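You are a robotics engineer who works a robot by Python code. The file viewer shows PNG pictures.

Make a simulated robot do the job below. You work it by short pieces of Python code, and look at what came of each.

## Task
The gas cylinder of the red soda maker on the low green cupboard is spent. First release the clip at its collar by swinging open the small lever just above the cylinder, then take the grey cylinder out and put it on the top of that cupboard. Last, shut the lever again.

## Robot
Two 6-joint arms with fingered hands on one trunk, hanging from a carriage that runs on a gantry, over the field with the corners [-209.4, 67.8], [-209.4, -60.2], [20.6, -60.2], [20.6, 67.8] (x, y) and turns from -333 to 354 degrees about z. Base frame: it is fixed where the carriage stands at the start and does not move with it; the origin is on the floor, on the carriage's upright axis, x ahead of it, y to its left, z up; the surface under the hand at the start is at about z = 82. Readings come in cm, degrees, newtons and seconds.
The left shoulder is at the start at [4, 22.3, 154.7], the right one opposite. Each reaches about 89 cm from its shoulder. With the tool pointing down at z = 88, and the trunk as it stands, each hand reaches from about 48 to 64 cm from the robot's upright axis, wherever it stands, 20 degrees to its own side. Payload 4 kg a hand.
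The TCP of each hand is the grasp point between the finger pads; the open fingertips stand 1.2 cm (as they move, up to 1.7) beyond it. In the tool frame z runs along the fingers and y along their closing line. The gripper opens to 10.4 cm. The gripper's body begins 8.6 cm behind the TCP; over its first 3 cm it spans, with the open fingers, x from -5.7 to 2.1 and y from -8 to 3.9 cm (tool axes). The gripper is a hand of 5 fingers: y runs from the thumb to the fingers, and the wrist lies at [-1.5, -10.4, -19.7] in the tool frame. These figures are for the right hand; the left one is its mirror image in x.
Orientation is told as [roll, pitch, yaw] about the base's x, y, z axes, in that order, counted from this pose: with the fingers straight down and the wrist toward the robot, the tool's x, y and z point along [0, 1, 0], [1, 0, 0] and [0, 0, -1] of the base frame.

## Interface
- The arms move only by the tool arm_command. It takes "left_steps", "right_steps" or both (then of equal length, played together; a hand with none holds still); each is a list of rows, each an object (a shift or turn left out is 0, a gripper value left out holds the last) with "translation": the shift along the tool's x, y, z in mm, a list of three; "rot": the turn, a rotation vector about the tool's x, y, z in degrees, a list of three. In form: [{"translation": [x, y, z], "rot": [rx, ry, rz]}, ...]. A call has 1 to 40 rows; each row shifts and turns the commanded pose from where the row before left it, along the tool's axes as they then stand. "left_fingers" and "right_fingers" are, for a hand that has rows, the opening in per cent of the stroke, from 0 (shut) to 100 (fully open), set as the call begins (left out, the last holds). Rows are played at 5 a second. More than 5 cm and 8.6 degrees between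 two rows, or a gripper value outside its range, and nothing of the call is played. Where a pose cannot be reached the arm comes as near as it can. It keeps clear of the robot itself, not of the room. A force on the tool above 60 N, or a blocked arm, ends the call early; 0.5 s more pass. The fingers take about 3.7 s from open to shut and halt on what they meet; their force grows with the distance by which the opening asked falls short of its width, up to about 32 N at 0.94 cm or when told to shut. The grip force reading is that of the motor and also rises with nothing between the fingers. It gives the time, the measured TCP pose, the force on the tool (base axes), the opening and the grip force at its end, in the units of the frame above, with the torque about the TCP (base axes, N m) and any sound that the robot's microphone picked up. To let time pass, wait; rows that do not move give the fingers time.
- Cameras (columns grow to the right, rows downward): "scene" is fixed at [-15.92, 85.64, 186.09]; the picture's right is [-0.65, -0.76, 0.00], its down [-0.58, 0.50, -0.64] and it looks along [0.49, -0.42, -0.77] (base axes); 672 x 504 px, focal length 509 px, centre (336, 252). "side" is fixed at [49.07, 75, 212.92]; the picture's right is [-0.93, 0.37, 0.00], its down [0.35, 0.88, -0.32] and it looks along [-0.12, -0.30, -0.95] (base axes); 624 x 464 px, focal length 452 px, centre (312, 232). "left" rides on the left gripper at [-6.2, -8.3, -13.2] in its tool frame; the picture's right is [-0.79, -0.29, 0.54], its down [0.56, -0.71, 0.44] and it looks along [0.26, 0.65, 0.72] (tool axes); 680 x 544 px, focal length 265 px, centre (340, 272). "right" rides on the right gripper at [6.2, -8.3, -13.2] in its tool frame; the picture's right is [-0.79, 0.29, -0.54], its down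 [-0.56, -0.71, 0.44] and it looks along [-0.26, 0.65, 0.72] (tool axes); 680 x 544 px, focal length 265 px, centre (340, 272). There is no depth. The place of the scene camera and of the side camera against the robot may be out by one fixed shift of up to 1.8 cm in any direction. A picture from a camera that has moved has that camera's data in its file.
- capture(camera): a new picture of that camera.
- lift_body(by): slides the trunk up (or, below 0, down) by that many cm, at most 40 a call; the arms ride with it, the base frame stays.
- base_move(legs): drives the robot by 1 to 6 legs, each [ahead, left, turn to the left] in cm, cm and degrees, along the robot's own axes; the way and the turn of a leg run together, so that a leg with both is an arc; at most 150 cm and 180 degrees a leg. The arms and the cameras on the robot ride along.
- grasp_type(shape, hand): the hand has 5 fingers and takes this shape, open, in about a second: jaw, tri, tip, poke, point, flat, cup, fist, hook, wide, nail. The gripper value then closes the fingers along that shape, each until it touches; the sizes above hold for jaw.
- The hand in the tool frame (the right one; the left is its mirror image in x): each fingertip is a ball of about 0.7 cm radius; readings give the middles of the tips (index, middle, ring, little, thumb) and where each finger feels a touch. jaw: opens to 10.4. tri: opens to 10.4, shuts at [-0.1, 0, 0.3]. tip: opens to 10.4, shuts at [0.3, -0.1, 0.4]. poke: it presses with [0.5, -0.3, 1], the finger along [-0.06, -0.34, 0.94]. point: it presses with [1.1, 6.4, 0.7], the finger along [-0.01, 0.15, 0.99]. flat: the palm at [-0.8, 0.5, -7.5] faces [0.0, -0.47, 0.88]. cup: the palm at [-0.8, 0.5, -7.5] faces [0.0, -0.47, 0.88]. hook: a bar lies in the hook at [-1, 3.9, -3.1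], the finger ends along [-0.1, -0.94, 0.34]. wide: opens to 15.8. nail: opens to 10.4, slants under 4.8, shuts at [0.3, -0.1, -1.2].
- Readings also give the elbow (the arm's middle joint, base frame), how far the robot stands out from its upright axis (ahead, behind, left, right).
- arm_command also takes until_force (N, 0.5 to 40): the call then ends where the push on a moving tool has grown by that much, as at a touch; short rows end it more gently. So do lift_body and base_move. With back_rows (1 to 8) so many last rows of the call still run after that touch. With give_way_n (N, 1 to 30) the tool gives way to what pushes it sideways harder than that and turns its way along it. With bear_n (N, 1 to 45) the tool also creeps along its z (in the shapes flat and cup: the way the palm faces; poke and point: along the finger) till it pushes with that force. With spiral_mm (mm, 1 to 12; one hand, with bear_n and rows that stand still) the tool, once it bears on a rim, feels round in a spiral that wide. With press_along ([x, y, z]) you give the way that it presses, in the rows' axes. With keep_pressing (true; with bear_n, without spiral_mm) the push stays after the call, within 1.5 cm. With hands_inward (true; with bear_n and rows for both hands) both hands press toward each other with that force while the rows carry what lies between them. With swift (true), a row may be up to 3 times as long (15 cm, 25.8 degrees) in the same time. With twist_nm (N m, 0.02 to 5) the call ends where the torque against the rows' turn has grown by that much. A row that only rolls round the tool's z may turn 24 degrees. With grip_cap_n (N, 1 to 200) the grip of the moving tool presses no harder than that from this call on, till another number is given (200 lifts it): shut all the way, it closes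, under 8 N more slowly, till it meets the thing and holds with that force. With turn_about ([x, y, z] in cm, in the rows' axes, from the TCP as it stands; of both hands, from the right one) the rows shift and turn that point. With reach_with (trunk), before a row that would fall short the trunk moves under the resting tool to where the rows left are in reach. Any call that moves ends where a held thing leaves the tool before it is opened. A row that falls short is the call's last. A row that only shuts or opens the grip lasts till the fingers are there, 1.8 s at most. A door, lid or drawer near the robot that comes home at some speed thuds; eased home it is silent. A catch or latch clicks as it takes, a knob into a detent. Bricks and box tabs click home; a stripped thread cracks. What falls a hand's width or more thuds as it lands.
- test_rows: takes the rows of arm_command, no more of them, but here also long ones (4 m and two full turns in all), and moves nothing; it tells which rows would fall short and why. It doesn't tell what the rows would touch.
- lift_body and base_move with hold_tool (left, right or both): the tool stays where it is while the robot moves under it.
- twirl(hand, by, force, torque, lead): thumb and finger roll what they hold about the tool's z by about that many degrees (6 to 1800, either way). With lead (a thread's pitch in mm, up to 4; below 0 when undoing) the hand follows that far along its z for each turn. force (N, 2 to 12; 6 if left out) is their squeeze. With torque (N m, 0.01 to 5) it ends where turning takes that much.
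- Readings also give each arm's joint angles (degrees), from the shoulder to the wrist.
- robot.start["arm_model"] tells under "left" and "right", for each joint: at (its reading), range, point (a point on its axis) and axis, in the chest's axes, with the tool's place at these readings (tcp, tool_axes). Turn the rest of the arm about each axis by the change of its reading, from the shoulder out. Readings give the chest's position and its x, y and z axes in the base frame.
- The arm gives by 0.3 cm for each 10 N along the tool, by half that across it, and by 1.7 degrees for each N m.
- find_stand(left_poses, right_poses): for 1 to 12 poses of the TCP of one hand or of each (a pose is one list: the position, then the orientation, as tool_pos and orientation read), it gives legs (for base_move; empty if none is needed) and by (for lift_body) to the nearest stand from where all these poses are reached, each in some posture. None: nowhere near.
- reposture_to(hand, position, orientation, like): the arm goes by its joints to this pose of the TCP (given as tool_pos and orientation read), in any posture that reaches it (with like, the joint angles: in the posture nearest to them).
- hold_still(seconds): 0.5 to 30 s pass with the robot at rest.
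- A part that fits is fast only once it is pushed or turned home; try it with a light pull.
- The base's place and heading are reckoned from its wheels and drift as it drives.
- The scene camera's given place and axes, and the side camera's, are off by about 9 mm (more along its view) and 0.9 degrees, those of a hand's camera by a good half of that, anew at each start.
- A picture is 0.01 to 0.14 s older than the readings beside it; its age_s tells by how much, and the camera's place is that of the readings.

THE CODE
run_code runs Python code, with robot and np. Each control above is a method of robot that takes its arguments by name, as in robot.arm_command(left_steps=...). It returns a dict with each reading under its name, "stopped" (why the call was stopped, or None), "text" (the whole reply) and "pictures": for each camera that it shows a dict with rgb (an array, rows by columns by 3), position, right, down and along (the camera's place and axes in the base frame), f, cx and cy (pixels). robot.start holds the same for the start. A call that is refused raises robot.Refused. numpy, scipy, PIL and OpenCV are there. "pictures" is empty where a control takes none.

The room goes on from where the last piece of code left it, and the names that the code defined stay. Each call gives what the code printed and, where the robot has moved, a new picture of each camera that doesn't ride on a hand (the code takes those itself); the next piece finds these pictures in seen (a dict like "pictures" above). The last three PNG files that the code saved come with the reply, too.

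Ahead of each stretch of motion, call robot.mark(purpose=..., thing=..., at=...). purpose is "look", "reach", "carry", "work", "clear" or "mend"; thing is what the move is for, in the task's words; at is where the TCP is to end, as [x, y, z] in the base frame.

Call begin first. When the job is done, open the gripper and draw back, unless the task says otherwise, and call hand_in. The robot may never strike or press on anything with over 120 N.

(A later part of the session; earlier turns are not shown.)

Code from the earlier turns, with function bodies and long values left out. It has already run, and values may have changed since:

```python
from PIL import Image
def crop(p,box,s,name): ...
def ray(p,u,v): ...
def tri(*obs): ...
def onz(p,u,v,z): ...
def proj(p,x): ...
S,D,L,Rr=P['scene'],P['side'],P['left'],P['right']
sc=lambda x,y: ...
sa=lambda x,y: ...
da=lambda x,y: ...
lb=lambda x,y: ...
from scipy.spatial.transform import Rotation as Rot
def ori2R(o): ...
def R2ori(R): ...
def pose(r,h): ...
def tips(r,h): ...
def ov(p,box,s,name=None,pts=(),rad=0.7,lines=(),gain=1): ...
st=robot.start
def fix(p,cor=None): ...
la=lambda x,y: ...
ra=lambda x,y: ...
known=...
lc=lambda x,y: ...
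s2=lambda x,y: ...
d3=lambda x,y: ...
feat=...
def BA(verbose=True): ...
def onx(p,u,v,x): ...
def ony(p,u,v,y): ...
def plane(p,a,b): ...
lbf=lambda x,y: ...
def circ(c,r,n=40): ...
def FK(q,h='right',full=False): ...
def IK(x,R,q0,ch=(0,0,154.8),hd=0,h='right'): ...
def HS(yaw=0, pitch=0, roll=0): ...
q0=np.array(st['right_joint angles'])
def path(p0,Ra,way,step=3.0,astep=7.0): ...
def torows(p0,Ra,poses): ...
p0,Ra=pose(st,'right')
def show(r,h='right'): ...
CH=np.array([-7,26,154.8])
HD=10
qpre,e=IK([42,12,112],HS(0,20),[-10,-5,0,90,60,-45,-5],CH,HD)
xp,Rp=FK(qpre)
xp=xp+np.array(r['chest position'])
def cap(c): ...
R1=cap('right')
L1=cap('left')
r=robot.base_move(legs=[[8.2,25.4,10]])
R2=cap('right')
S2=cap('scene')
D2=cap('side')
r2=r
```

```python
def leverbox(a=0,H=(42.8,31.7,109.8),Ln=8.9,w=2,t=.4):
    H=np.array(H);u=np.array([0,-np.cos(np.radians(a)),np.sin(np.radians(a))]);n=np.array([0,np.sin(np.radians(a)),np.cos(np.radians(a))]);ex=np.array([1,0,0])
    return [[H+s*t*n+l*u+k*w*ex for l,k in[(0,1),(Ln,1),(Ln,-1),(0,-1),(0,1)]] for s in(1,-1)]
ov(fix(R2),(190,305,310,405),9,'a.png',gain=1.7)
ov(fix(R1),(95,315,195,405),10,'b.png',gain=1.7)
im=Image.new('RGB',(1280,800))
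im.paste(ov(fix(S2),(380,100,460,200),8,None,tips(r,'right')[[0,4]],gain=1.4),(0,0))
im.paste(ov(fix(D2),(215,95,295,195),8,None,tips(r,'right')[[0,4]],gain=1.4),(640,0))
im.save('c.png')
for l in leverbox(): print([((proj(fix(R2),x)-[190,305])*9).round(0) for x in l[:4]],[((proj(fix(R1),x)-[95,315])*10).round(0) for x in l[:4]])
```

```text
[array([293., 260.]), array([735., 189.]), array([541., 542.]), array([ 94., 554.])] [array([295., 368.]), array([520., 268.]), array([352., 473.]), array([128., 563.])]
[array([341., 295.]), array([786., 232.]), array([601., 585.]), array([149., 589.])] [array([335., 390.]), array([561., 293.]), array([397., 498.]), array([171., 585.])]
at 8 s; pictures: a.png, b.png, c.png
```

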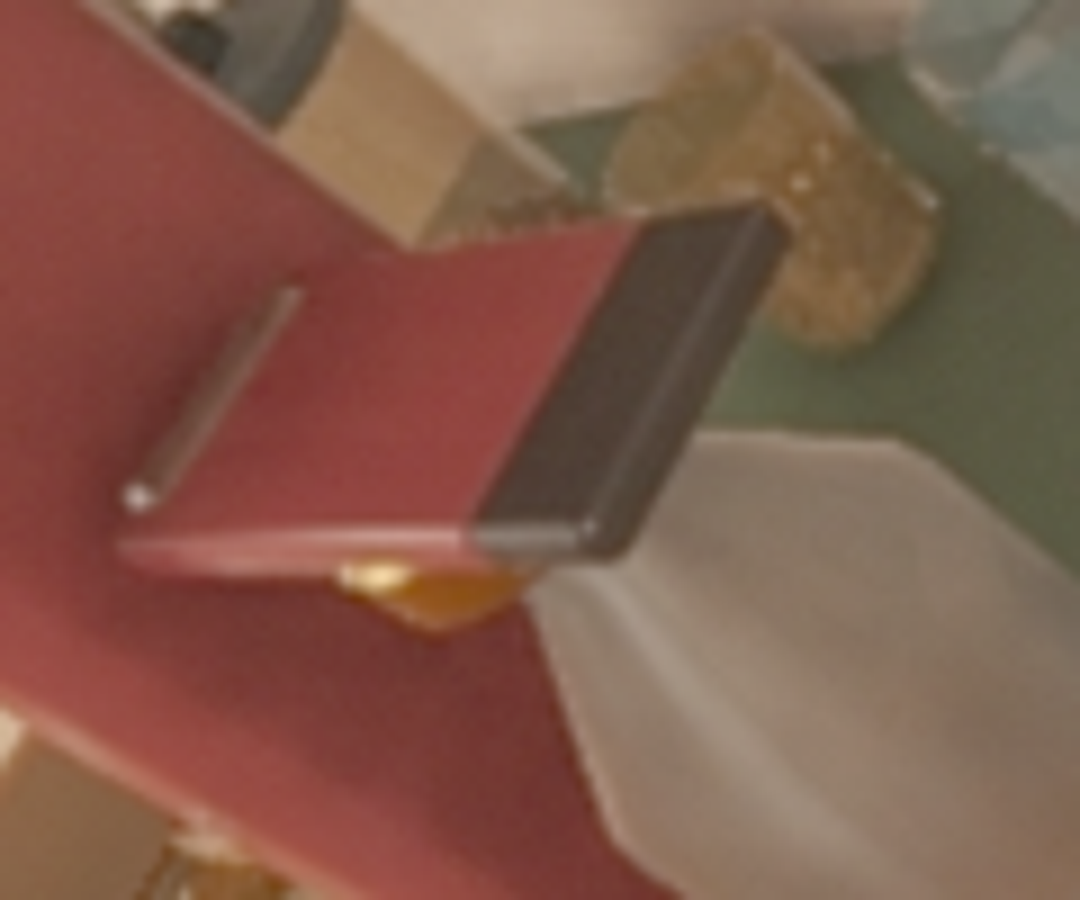

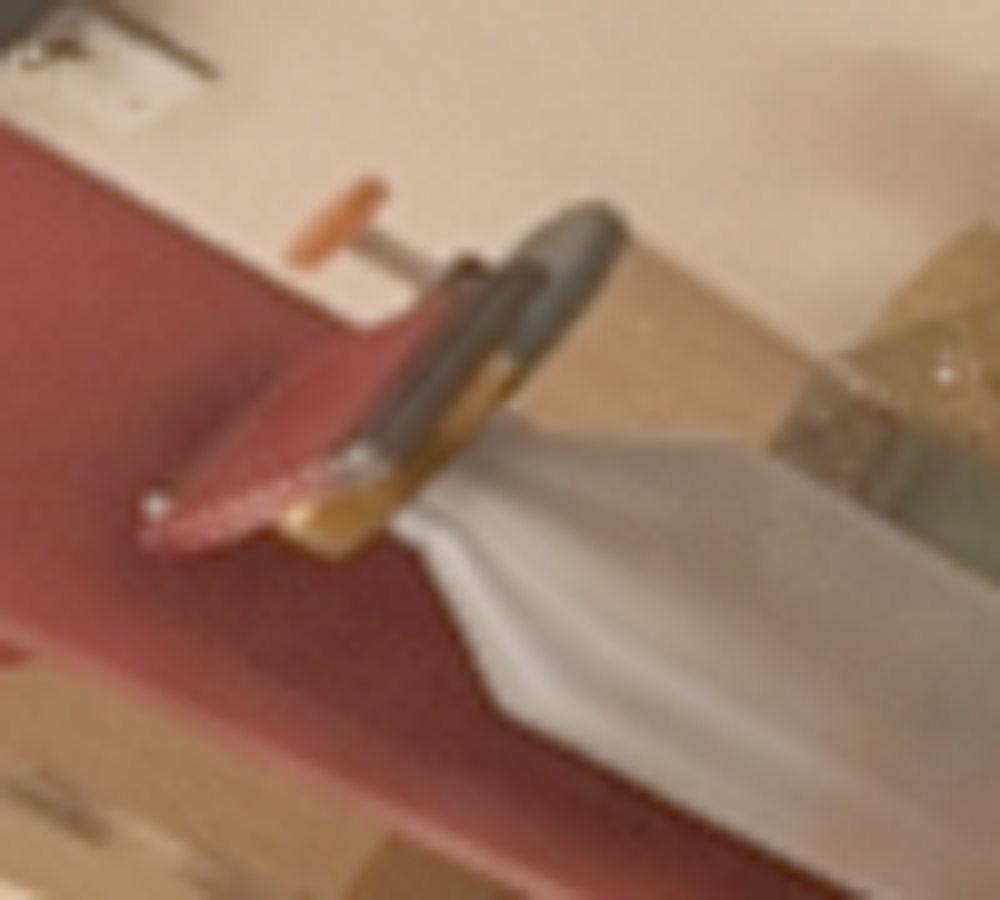

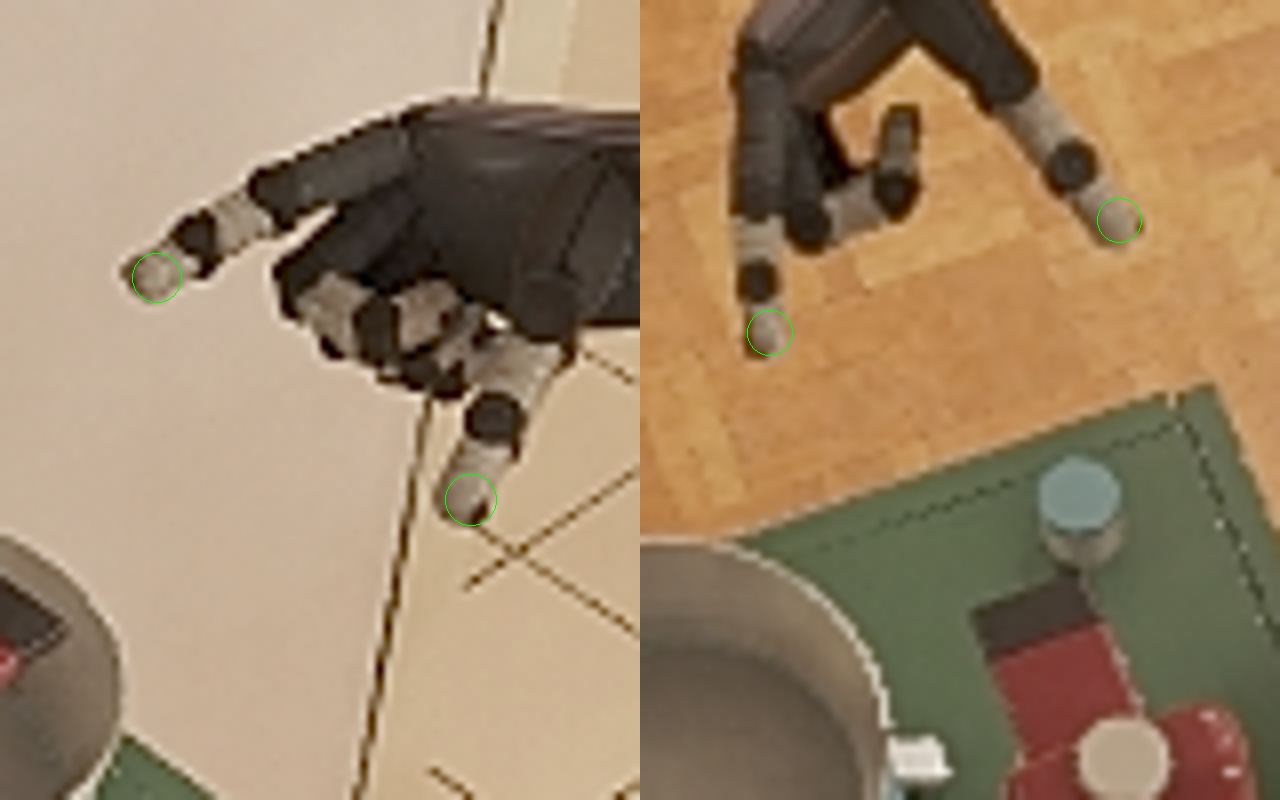

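```python
r2a=lambda x,y:(R2,190+x/9,305+y/9); r1a=lambda x,y:(R1,95+x/10,315+y/10)
t2=tips(r2,'right')
known+=[(t2[0],(S2,380+153/8,100+277/8),.7),(t2[4],(S2,380+466/8,100+498/8),.7),(t2[0],(D2,215+(762-640)/8,95+335/8),.7),(t2[4],(D2,215+(1118-640)/8,95+222/8),.7)]
feat['tip+']+=[r2a(764,203),r1a(528,258)];feat['tip-']+=[r2a(588,530),r1a(362,450)];feat['redend-']+=[r2a(464,532)]
feat['redend+']=[sc(515,342),da(272,334),r2a(640,219)]
feat['bf-']+=[(R2,529/2,909/2),(R1,261/1.5,665/1.5)]
feat['cornL']+=[(R2,312/2,917/2),(R1,138/1.5,716/1.5)]
feat['cornR']+=[(R1,478/1.5,738/1.5),(S2,462,241)]
feat['cornFar']+=[(R1,527/1.5,432/1.5)]
feat['gap']+=[(R2,526/2,996/2),(R1,254/1.5,709/1.5)]
feat['tab']+=[(R2,908/2,835/2),(R1,422/1.5,581/1.5)]
feat['bb-']=[lb(860,645),(R2,772/2,986/2),(R1,359/1.5,660/1.5),(L1,150+793/3,493/3)]
X=BA()
print('hinge',tri((fix(L),180+133/3,42/3),(fix(L1),150+226/3,12/3),(fix(R2),190+135/9,305+552/9)))
for x in(41,42.8): print(onx(fix(L),180+137/3,42/3,x))
print('pin top',[onz(fix(R2),*r2a(*q)[1:],110.3) for q in[(137,495),(288,287)]])
print('col',[onz(fix(R2),u/2,v/2,120) for u,v in[(200,660),(315,545)]])
```

```text
scene [-0.34  0.09  0.87 -1.34 -0.34  0.36]
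side [-0.31 -0.64 -0.21  0.07  0.28  0.21]
left [-0.04  0.36  0.39  0.11  0.3   0.49]
right [-0.29 -0.02 -0.42 -0.35 -0.41  0.3 ]
top 81.58469305721829 cost 21.229821948081874
tip+ [ 44.75  22.63 109.86] [0.1, 0.3, 0.2, 0.4]
tip- [ 40.99  22.62 109.89] [0.3, 0.9, 0.7, 1.2]
button [ 42.64  34.07 120.81] [0.3, 0.3]
bf- [37.86 48.37 83.44] [0.4, 0.4, 0.8, 0.6, 1.0]
bf+ [48.1  48.37 83.25] [0.1, 0.1]
jar [37.92  6.68 84.99] [0.7, 0.2, 0.1]
tab [47.47 14.67 84.2 ] [0.3, 0.2, 0.2, 0.4, 0.5]
cornL [30.8  91.33 81.54] [0.2, 0.9, 0.2, 0.9, 0.9]
gap [32.38 46.67 81.63] [0.8, 0.4, 0.5, 0.5, 1.2]
cornFar [75.36  1.91 81.61] [0.5, 1.0]
cornR [30.76  1.94 81.55] [0.9, 0.5, 0.1]
cornLB [75.5  91.32 81.58] [0.0]
handle [26.62 41.98 77.87] [1.1, 0.5, 0.2]
plug [73.54 29.8  96.19] [1.2, 0.2]
redend- [ 41.01  24.58 109.92] [0.4, 0.5, 0.1]
sockBR [75.27 25.57 91.57] [1.5, 0.3]
redend+ [ 44.64  24.54 109.95] [1.0, 0.2, 0.4]
bb- [37.87 23.27 83.37] [0.9, 0.9, 0.6, 0.2]
hinge (array([ 41. ,  31.6, 109.7]), [0.14, 0.17, 0.02])
[ 41.    31.57 109.78]
[ 42.8   31.62 109.7 ]
pin top [array([ 41.3,  31.1, 110.3]), array([ 44.1,  30.8, 110.3])]
col [array([ 37.7,  23.9, 120. ]), array([ 43.1,  25. , 120. ])]
at 8 s; pictures: none, as the robot has not moved
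```

```python
HG=np.array([42.85,31.6,109.65])
def lev(a,rho,off=0):
    a=np.radians(a);return HG+rho*np.array([0,-np.cos(a),np.sin(a)])+off*np.array([0,np.sin(a),np.cos(a)])
RL=HS(0,8)
def go(way,step=3.0,astep=7.0,test=False,**kw):
    global r
    p,R=pose(r,'right');rows=torows(p,R,path(p,R,way,step,astep))
    if test: print(robot.test_rows(right_steps=rows)['text'][:300]);return
    r=robot.arm_command(right_steps=rows,**kw);show(r)
way=[([42.6,19,108.0],RL),([42.85,21.8,107.5],RL),([42.85,23.0,107.5],RL)]
go(way+[(lev(a,7.9,-1.05)-RL@[.6,0,.4],RL) for a in range(0,91,15)],test=True)
robot.mark(purpose='reach',thing='small lever of the soda maker',at=[42.85,23.0,107.5])
go(way,step=1.2,right_fingers=0)
R3=cap('right');S3=cap('scene');r3=r
ov(fix(R3),(150,180,450,420),4,'a.png',tips(r,'right')[[0,4]],lines=leverbox(0,HG,9,1.9,.3),gain=1.4)
ov(fix(S3),(330,130,450,230),8,'b.png',gain=1.3)
```

```text
every row is in reach
right fingertips at the last pose, as now bent (base frame): [[48.6, 30.5, 118.1], [42.5, 25.2, 116.7], [42.2, 24.2, 115.2], [41.9, 23.3, 113.7], [36.9, 30.2, 117.0]]
{'stopped': None, 'clock': 10.7, 'tool_pos': [42.94, 23.07, 107.4], 'orientation': [82.1, -0.1, 0.0], 'force': [-0.7, -0.6, -0.3], 'wrist_torque': [0.03, -0.03, 0.0], 'finger_gap': 2.86, 'gripper_force': 0.1, 'shape': 'tip', 'fingertips': [[0.71, 1.59, 0.35], [-0.94, -0.47, -4.66], [-2.66, -0.71, -5.5], [-4.19, -0.98, -6.23], [0.05, -2.64, 0.28]], 'joint angles': [-3.3, 10.3, 0.0, 88.0, 96.6, -42.9, -5.8], 'elbow': [2.8, -0.52, 120.9], "right joints allow a turn about the tool's z of": [150.0, -60.0], 'trunk travel left (down, up)': [-80.0, 0.0], 'robot x, y, heading': [-6.79, 26.19, 9.8], 'chest position': [-7.08, 26.36, 154.86]}
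at 11 s; pictures: scene, side, a.png, b.png
```

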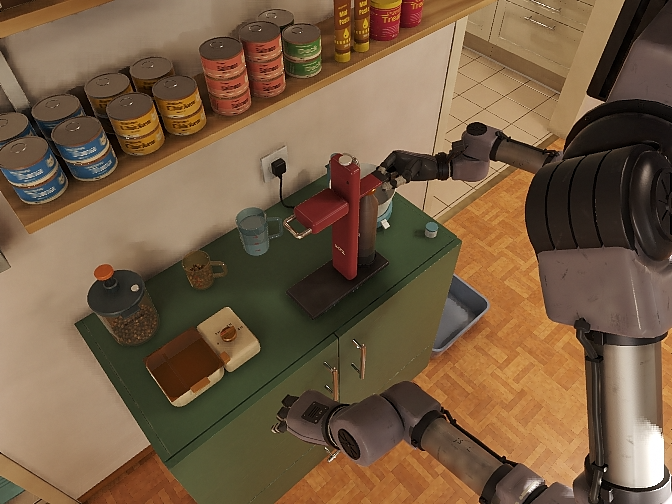

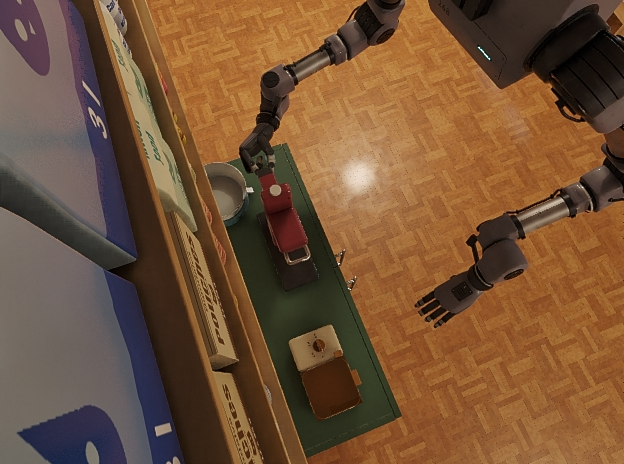

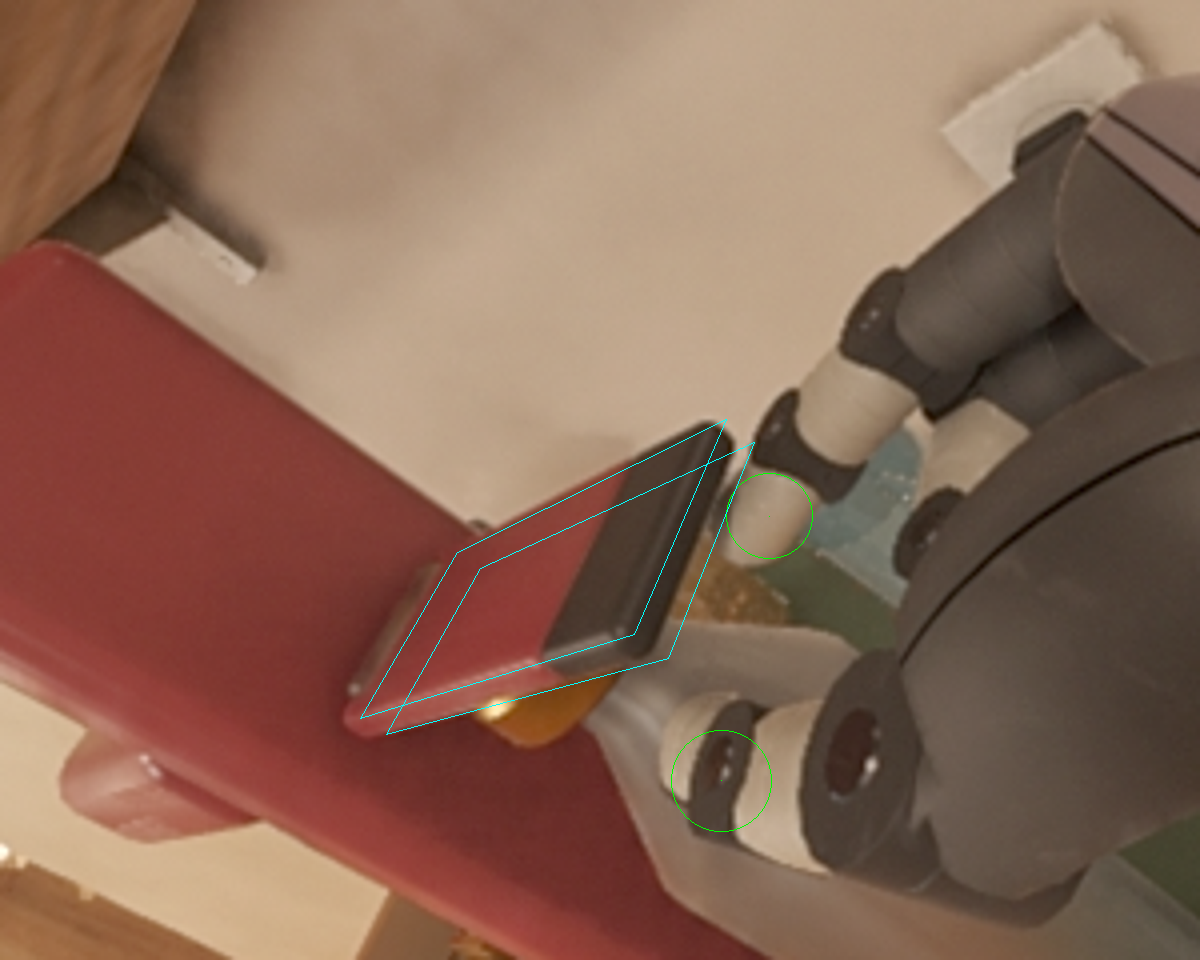

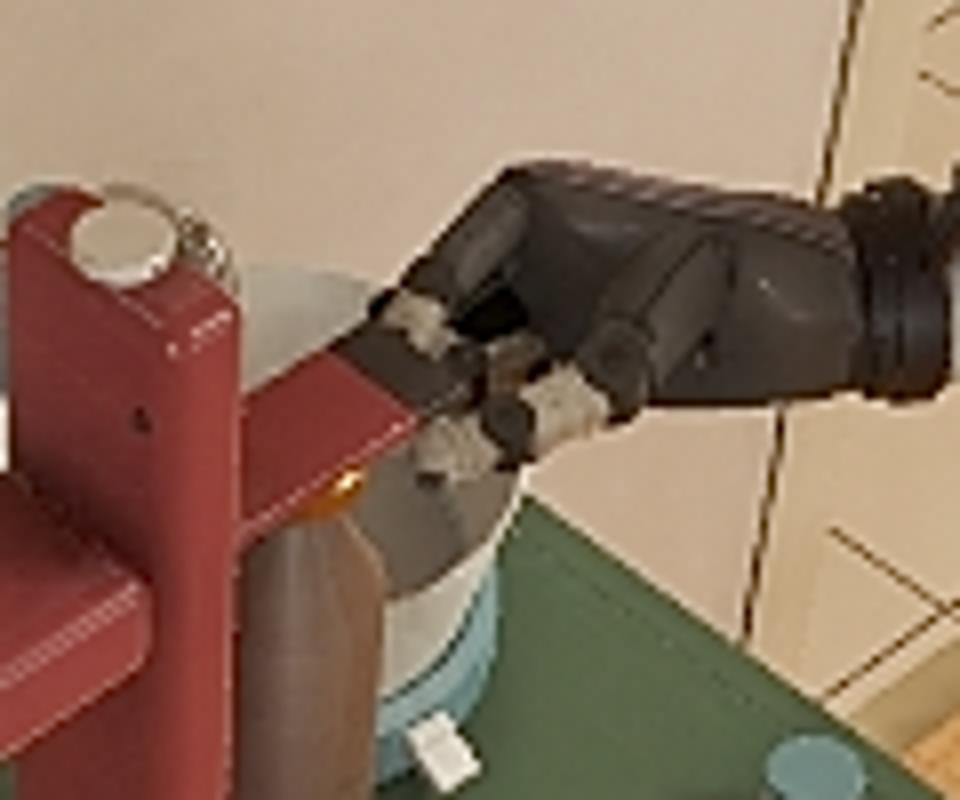

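```python
push=lambda a,rho=7.9:(lev(a,rho,-1.05)-RL@[.6,0,.4],RL)
robot.mark(purpose='work',thing='small lever of the soda maker',at=push(85)[0].round(1).tolist())
go([push(a) for a in np.arange(0,56,3.5)],until_force=8)
print(r['text'][:400])
R4=cap('right');S4=cap('scene');r4=r
ov(fix(R4),(150,180,450,460),4,'a.png',tips(r,'right')[[0,4]],lines=leverbox(52.5,HG,9,1.9,.3),gain=1.4)
ov(fix(S4),(310,110,450,230),8,'b.png',gain=1.3)
```

```text
{'stopped': "stopped in row 4 (right hand): the force on the tool changed by as much as was asked; the commanded pose now lies on the row's line, as far along as the tool got", 'clock': 12.8, 'tool_pos': [42.62, 22.98, 108.39], 'orientation': [81.8, 0.0, -0.1], 'force': [-1.6, -0.4, -3.9], 'wrist_torque': [0.04, -0.03, -0.01], 'finger_gap': 0.0, 'gripper_force': 2.8, 'shape': 'tip', 'fingertips': [[0.45, -0.38, 0.06], [-0.99, -0.45, -5.39], [-2.61, -0.64, -6.09], [-4.24, -0.86, -6.72], [-0.46, 0.01, -0.04]], 'joint angles': [-4.3, 10.4, 0.0, 90.8, 94.3, -42.5, -2.7], 'elbow': [2.14, -0.9, 120.72], "right joints allow a turn about the tool's z of": [140.0, -60.0], 'trunk travel left (down, up)': [-80.0, 0.0], 'robot x, y, heading': [-6.8, 26.19, 9.8], 'chest position': [-7.11, 26.36, 154.86], 'stopped in row 4 (right hand)': "the force on the tool changed by as much as was asked; the commanded pose now lies on the row's line, as far along as the tool got"}
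clock: 12.8
left_tool_pos: [11.77, 67.26, 98.18]
left_orientation: [0.0, 0.0, 10.0]
left_force: [-0.6, -0.4, 0.0]
left_wrist_torque: [0.01, -0.03, 0.0]
left_finger_gap: 10.38
left_gripper_force: 0.1
left_shape: jaw
left_fingertips: [[-1.13, 5.86, 0.34], [1.01, 5.93, 0.38], [3.1, 5.92, 0.02], [5.51, 5.55, -1.82], [0.09, -5.9, 0.14]]
left_joint angles: [-41.0, 24.4, 0.0, 114.5, 8.4, -35.7, 17.1]
lef
at 13 s; pictures: scene, side, a.png, b.png
```

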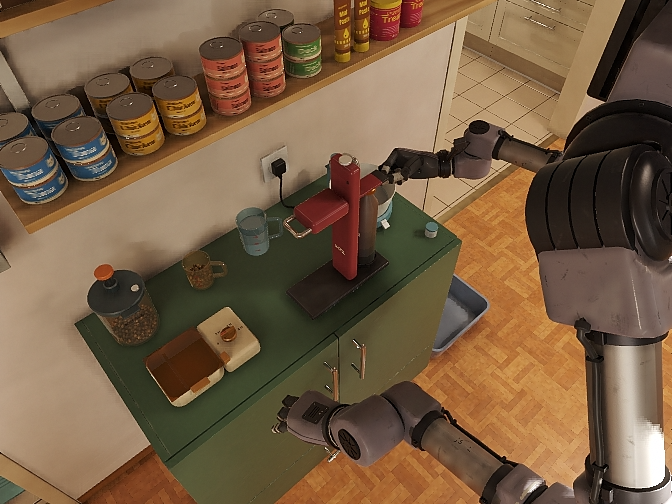

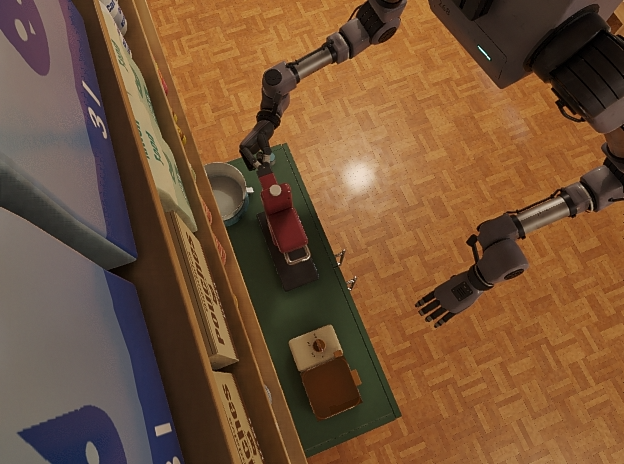

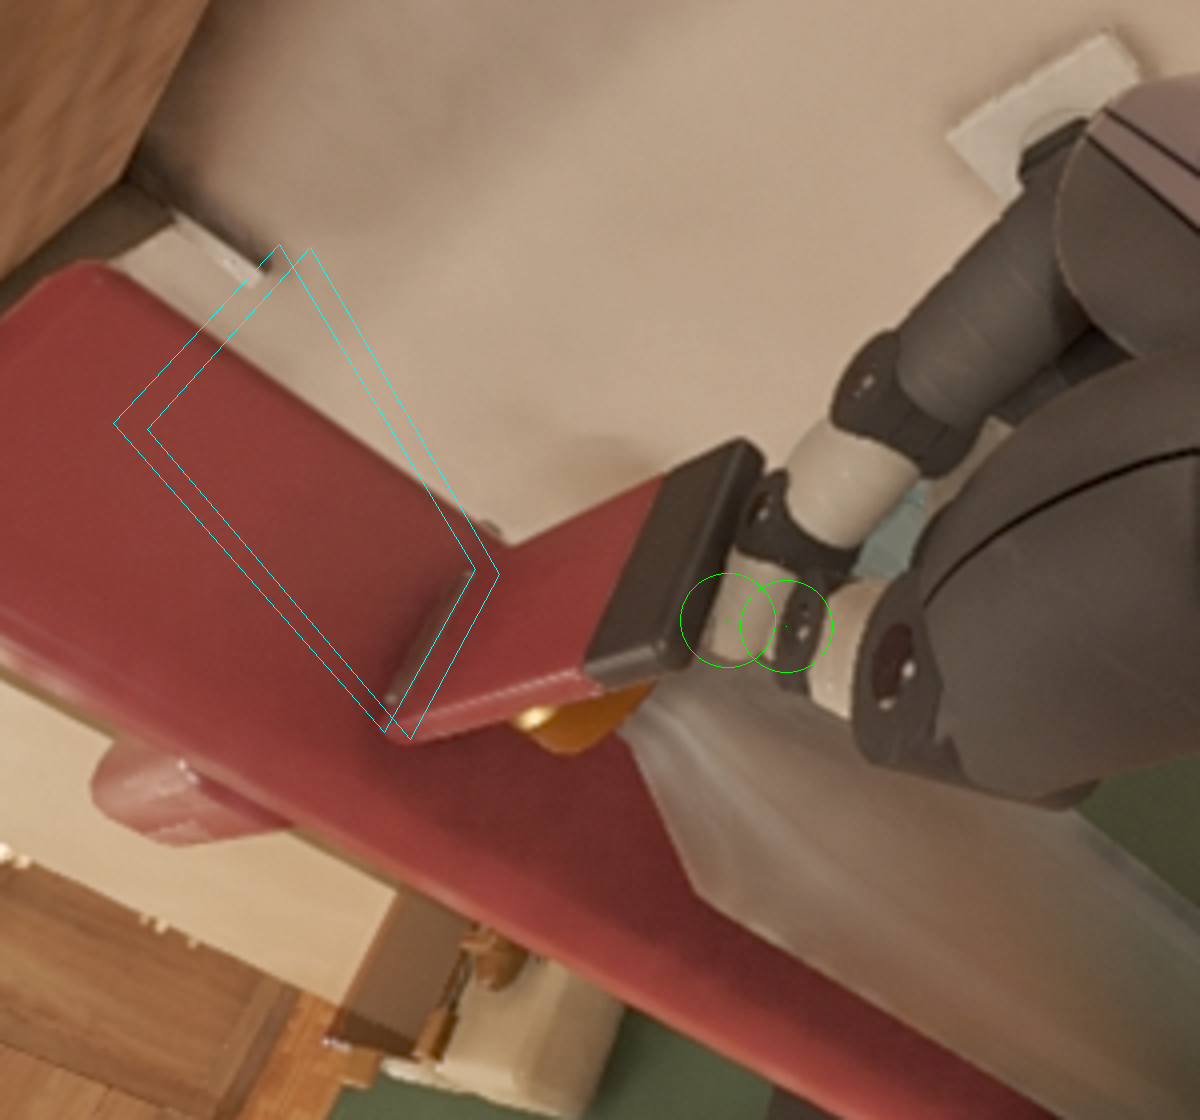

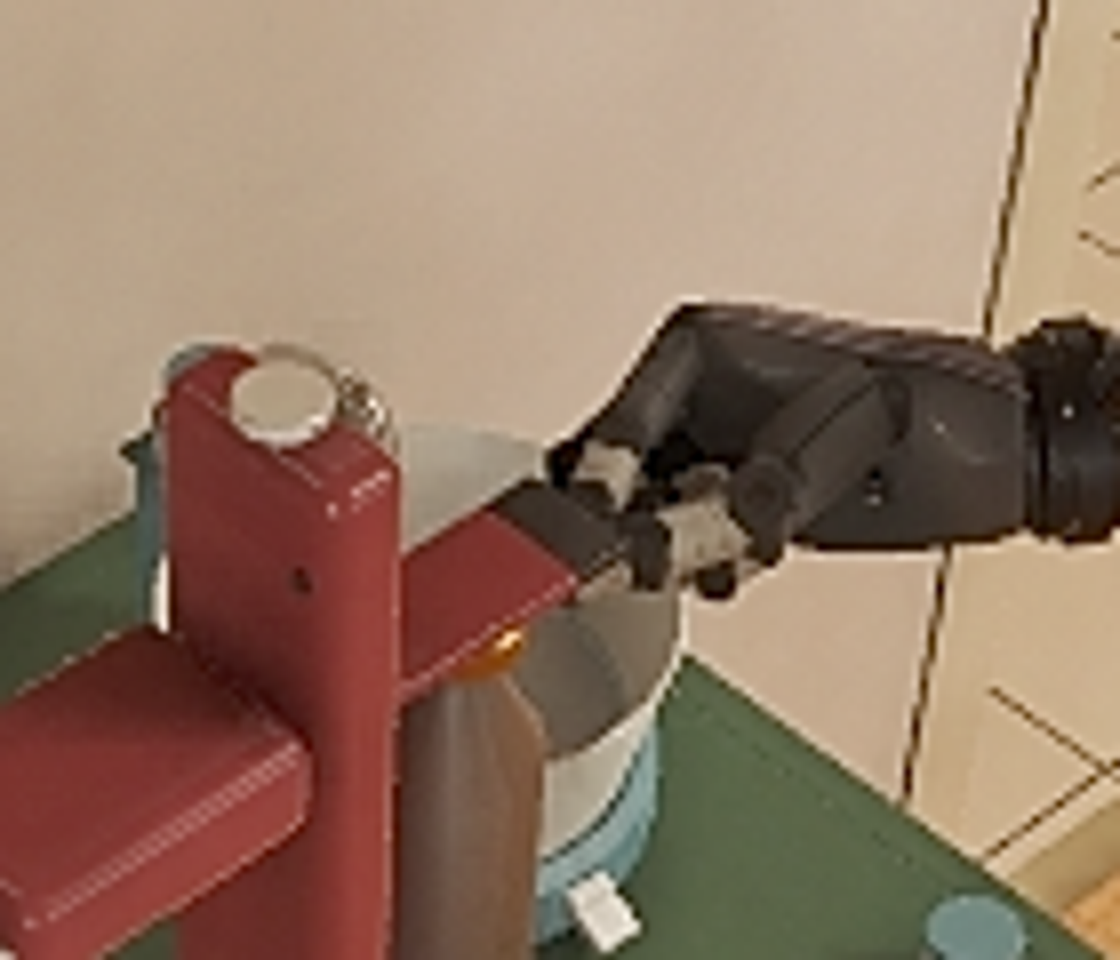

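```python
print(r['text'][400:])
for p,c,d,e in[(R3,(618,634),(541,657),(354,688)),(R4,(662,648),(584,671),(391,699))]:
    q=fix(p);print([onx(q,150+u/4,180+v/4,41.15) for u,v in(c,d,e)])
im=Image.new('RGB',(1200,1000))
for i,p in enumerate([S2,S4]): im.paste(ov(fix(p),(280,140,400,340),5,None,gain=1.3),(600*i,0))
im.save('a.png')
a=np.abs(S2['rgb'].astype(int)-S4['rgb'].astype(int)).clip(0,63)*4
Image.fromarray(a.astype('uint8')).crop((280,140,400,340)).resize((600,1000)).save('b.png')
```

```text
t_elbow: [-27.59, 59.73, 129.14]
right_tool_pos: [42.62, 22.98, 108.39]
right_orientation: [81.8, 0.0, -0.1]
right_force: [-1.6, -0.4, -3.9]
right_wrist_torque: [0.04, -0.03, -0.01]
right_finger_gap: 0.0
right_gripper_force: 2.8
right_shape: tip
right_fingertips: [[0.45, -0.38, 0.06], [-0.99, -0.45, -5.39], [-2.61, -0.64, -6.09], [-4.24, -0.86, -6.72], [-0.46, 0.01, -0.04]]
right_joint angles: [-4.3, 10.4, 0.0, 90.8, 94.3, -42.5, -2.7]
right_elbow: [2.14, -0.9, 120.72]
right joints allow a turn about the tool's z of: [140.0, -60.0]
trunk travel left (down, up): [-80.0, 0.0]
robot x, y, heading: [-6.8, 26.19, 9.8]
stands out: [51.6, 21.6, 43.3, 35.0]
chest position: [-7.11, 26.36, 154.86]
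chest axes: [[0.985, 0.1727, -0.0005], [-0.1727, 0.985, 0.0], [0.0005, 0.0001, 1.0]]
stopped in row 4 (right hand): the force on the tool changed by as much as was asked; the commanded pose now lies on the row's line, as far along as the tool got
[array([ 41.15,  23.26, 109.85]), array([ 41.15,  25.27, 109.87]), array([ 41.15,  30.95, 110.53])]
[array([ 41.15,  22.91, 109.8 ]), array([ 41.15,  24.93, 109.78]), array([ 41.15,  30.58, 110.44])]
at 13 s; pictures: a.png, b.png
```

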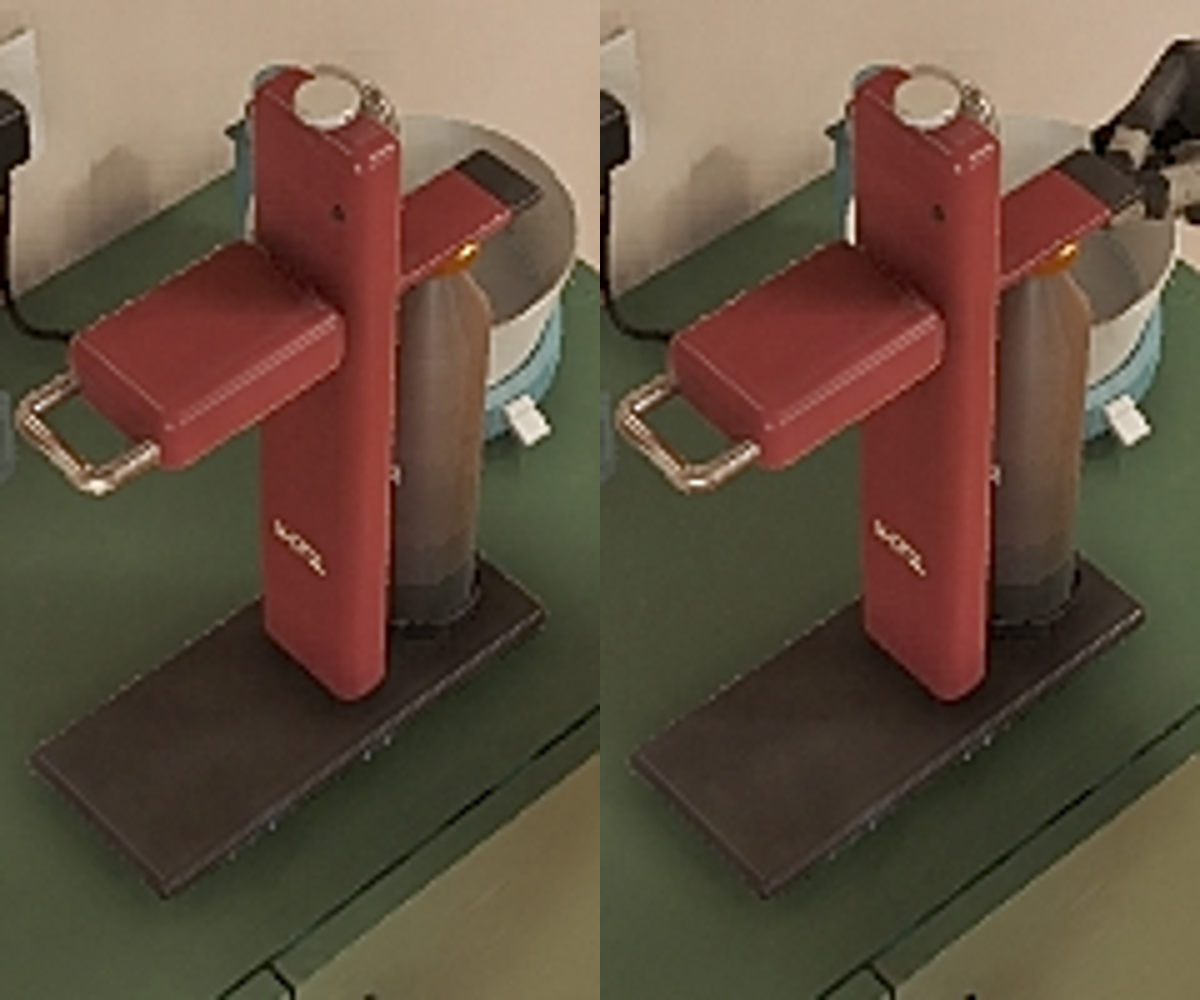

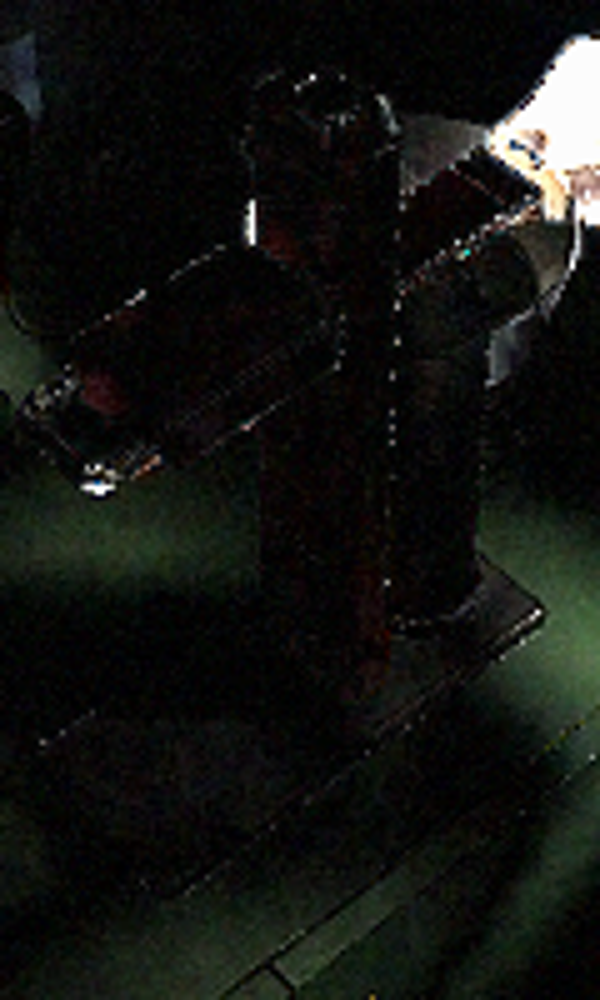

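```python
p,R=pose(r,'right')
go([(p+[0,0,.5],R)],step=.13,until_force=11)
R5=cap('right');S5=cap('scene');D5=cap('side');r5=r
ov(fix(R5),(150,180,450,460),4,'a.png',tips(r,'right')[[0,4]],gain=1.4)
def diff(A,B,box,s,name):
    a=np.abs(A['rgb'].astype(int)-B['rgb'].astype(int)).clip(0,63)*4
    im=Image.fromarray(a.astype('uint8')).crop(box);im.resize((im.width*s,im.height*s)).save(name)
diff(S2,S5,(280,140,400,340),5,'b.png')
```

```text
{'stopped': None, 'clock': 13.8, 'tool_pos': [42.78, 23.06, 108.54], 'orientation': [81.7, 0.1, -0.1], 'force': [-0.7, -1.3, -11.8], 'wrist_torque': [0.05, -0.03, 0.04], 'finger_gap': 0.0, 'gripper_force': 2.9, 'shape': 'tip', 'fingertips': [[0.44, -0.35, 0.22], [-1.03, -0.39, -5.34], [-2.65, -0.51, -6.12], [-4.24, -0.86, -6.72], [-0.63, -0.12, -0.13]], 'touch': [[0.71, -0.06, -0.41], None, None, None, None], 'joint angles': [-4.3, 10.3, 0.0, 91.4, 93.5, -42.5, -1.8], 'elbow': [2.36, -1.29, 120.65], "right joints allow a turn about the tool's z of": [140.0, -60.0], 'trunk travel left (down, up)': [-80.0, 0.0], 'robot x, y, heading': [-6.79, 26.19, 9.8], 'chest position': [-7.13, 26.36, 154.84]}
at 14 s; pictures: scene, side, a.png, b.png
```

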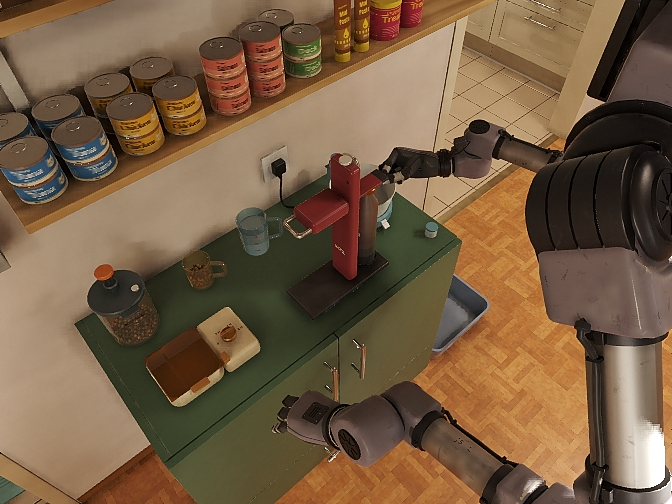

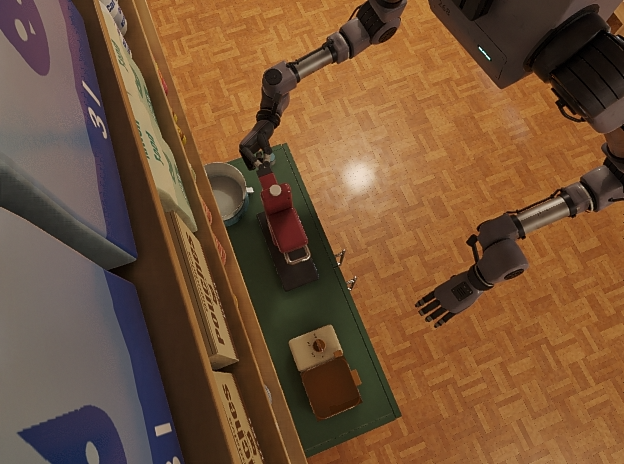

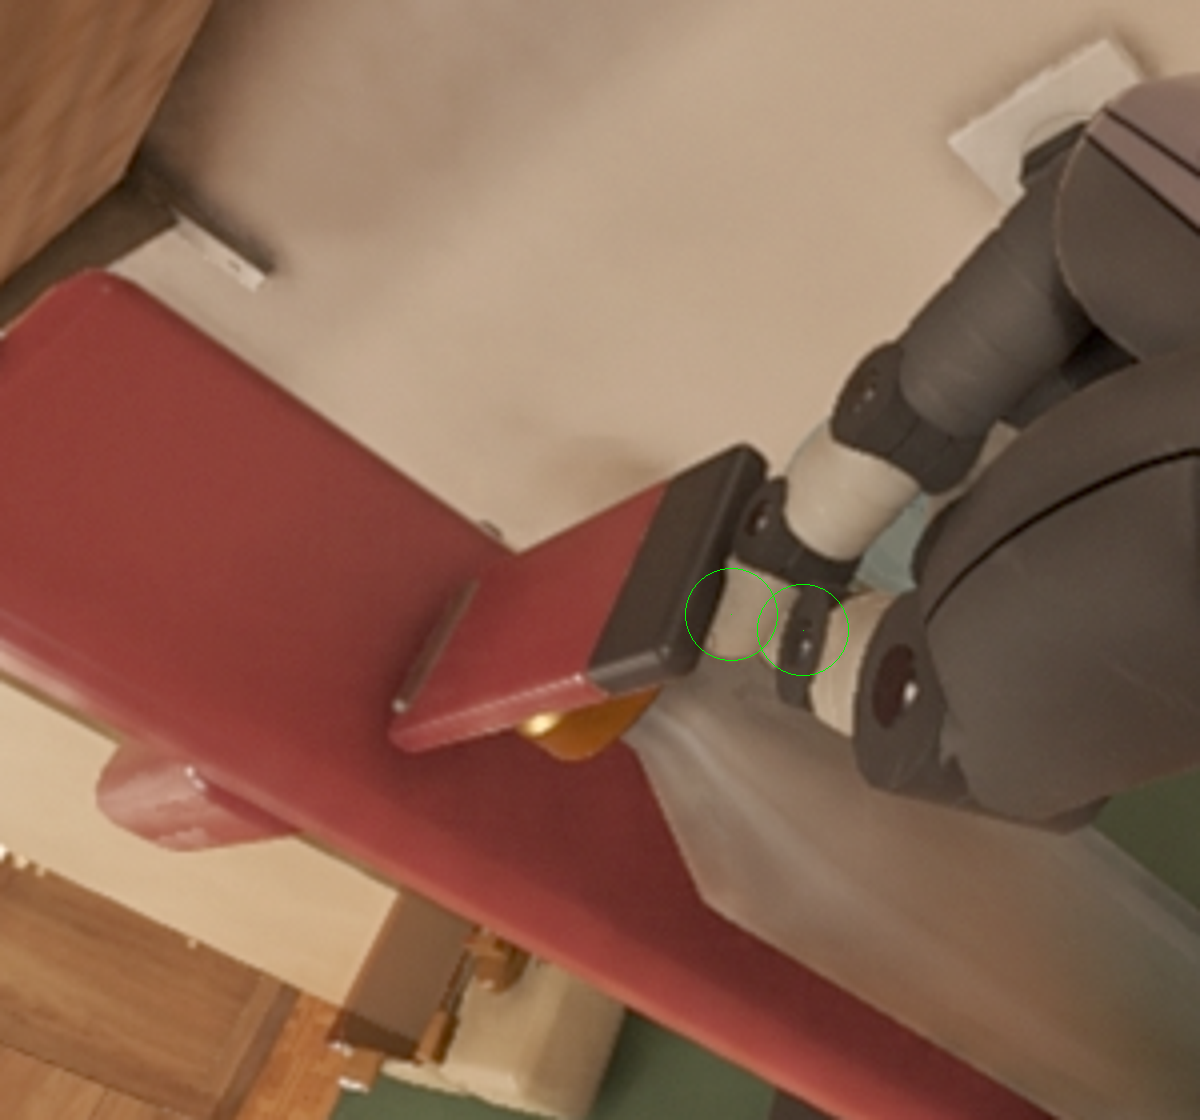

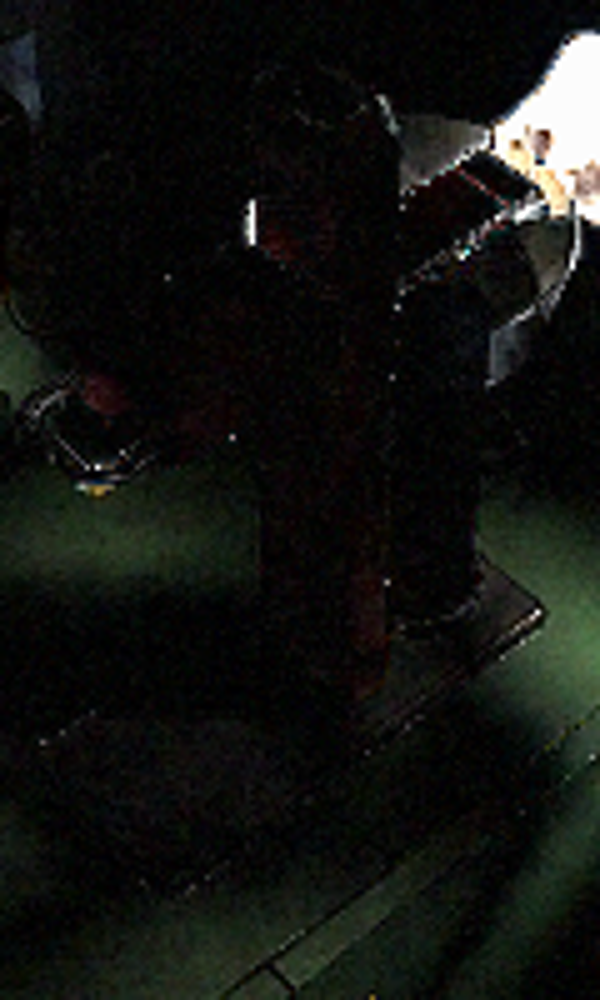

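```python
p,R=pose(r,'right')
go([(p+[0,0,.6],R)],step=.13,until_force=11)
R6=cap('right');S6=cap('scene');D6=cap('side');r6=r
ov(fix(R6),(150,180,450,460),4,'a.png',tips(r,'right')[[0,4]],gain=1.4)
diff(S2,S6,(280,140,400,340),5,'b.png')
```

```text
{'stopped': None, 'clock': 15.3, 'tool_pos': [42.79, 22.89, 109.48], 'orientation': [81.8, 0.0, 0.0], 'force': [-1.9, -3.3, -8.2], 'wrist_torque': [0.04, 0.0, 0.01], 'finger_gap': 0.22, 'gripper_force': 3.1, 'shape': 'tip', 'fingertips': [[0.5, -0.21, 0.23], [-1.03, -0.39, -5.34], [-2.65, -0.51, -6.12], [-4.24, -0.86, -6.72], [-0.75, -0.24, -0.25]], 'touch': [[0.87, 0.07, -0.43], None, None, None, None], 'joint angles': [-4.6, 10.4, 0.0, 93.2, 92.4, -42.3, 0.0], 'elbow': [2.0, -1.31, 120.72], "right joints allow a turn about the tool's z of": [140.0, -70.0], 'trunk travel left (down, up)': [-80.0, 0.0], 'robot x, y, heading': [-6.79, 26.18, 9.8], 'chest position': [-7.11, 26.34, 154.87]}
at 15 s; pictures: scene, side, a.png, b.png
```

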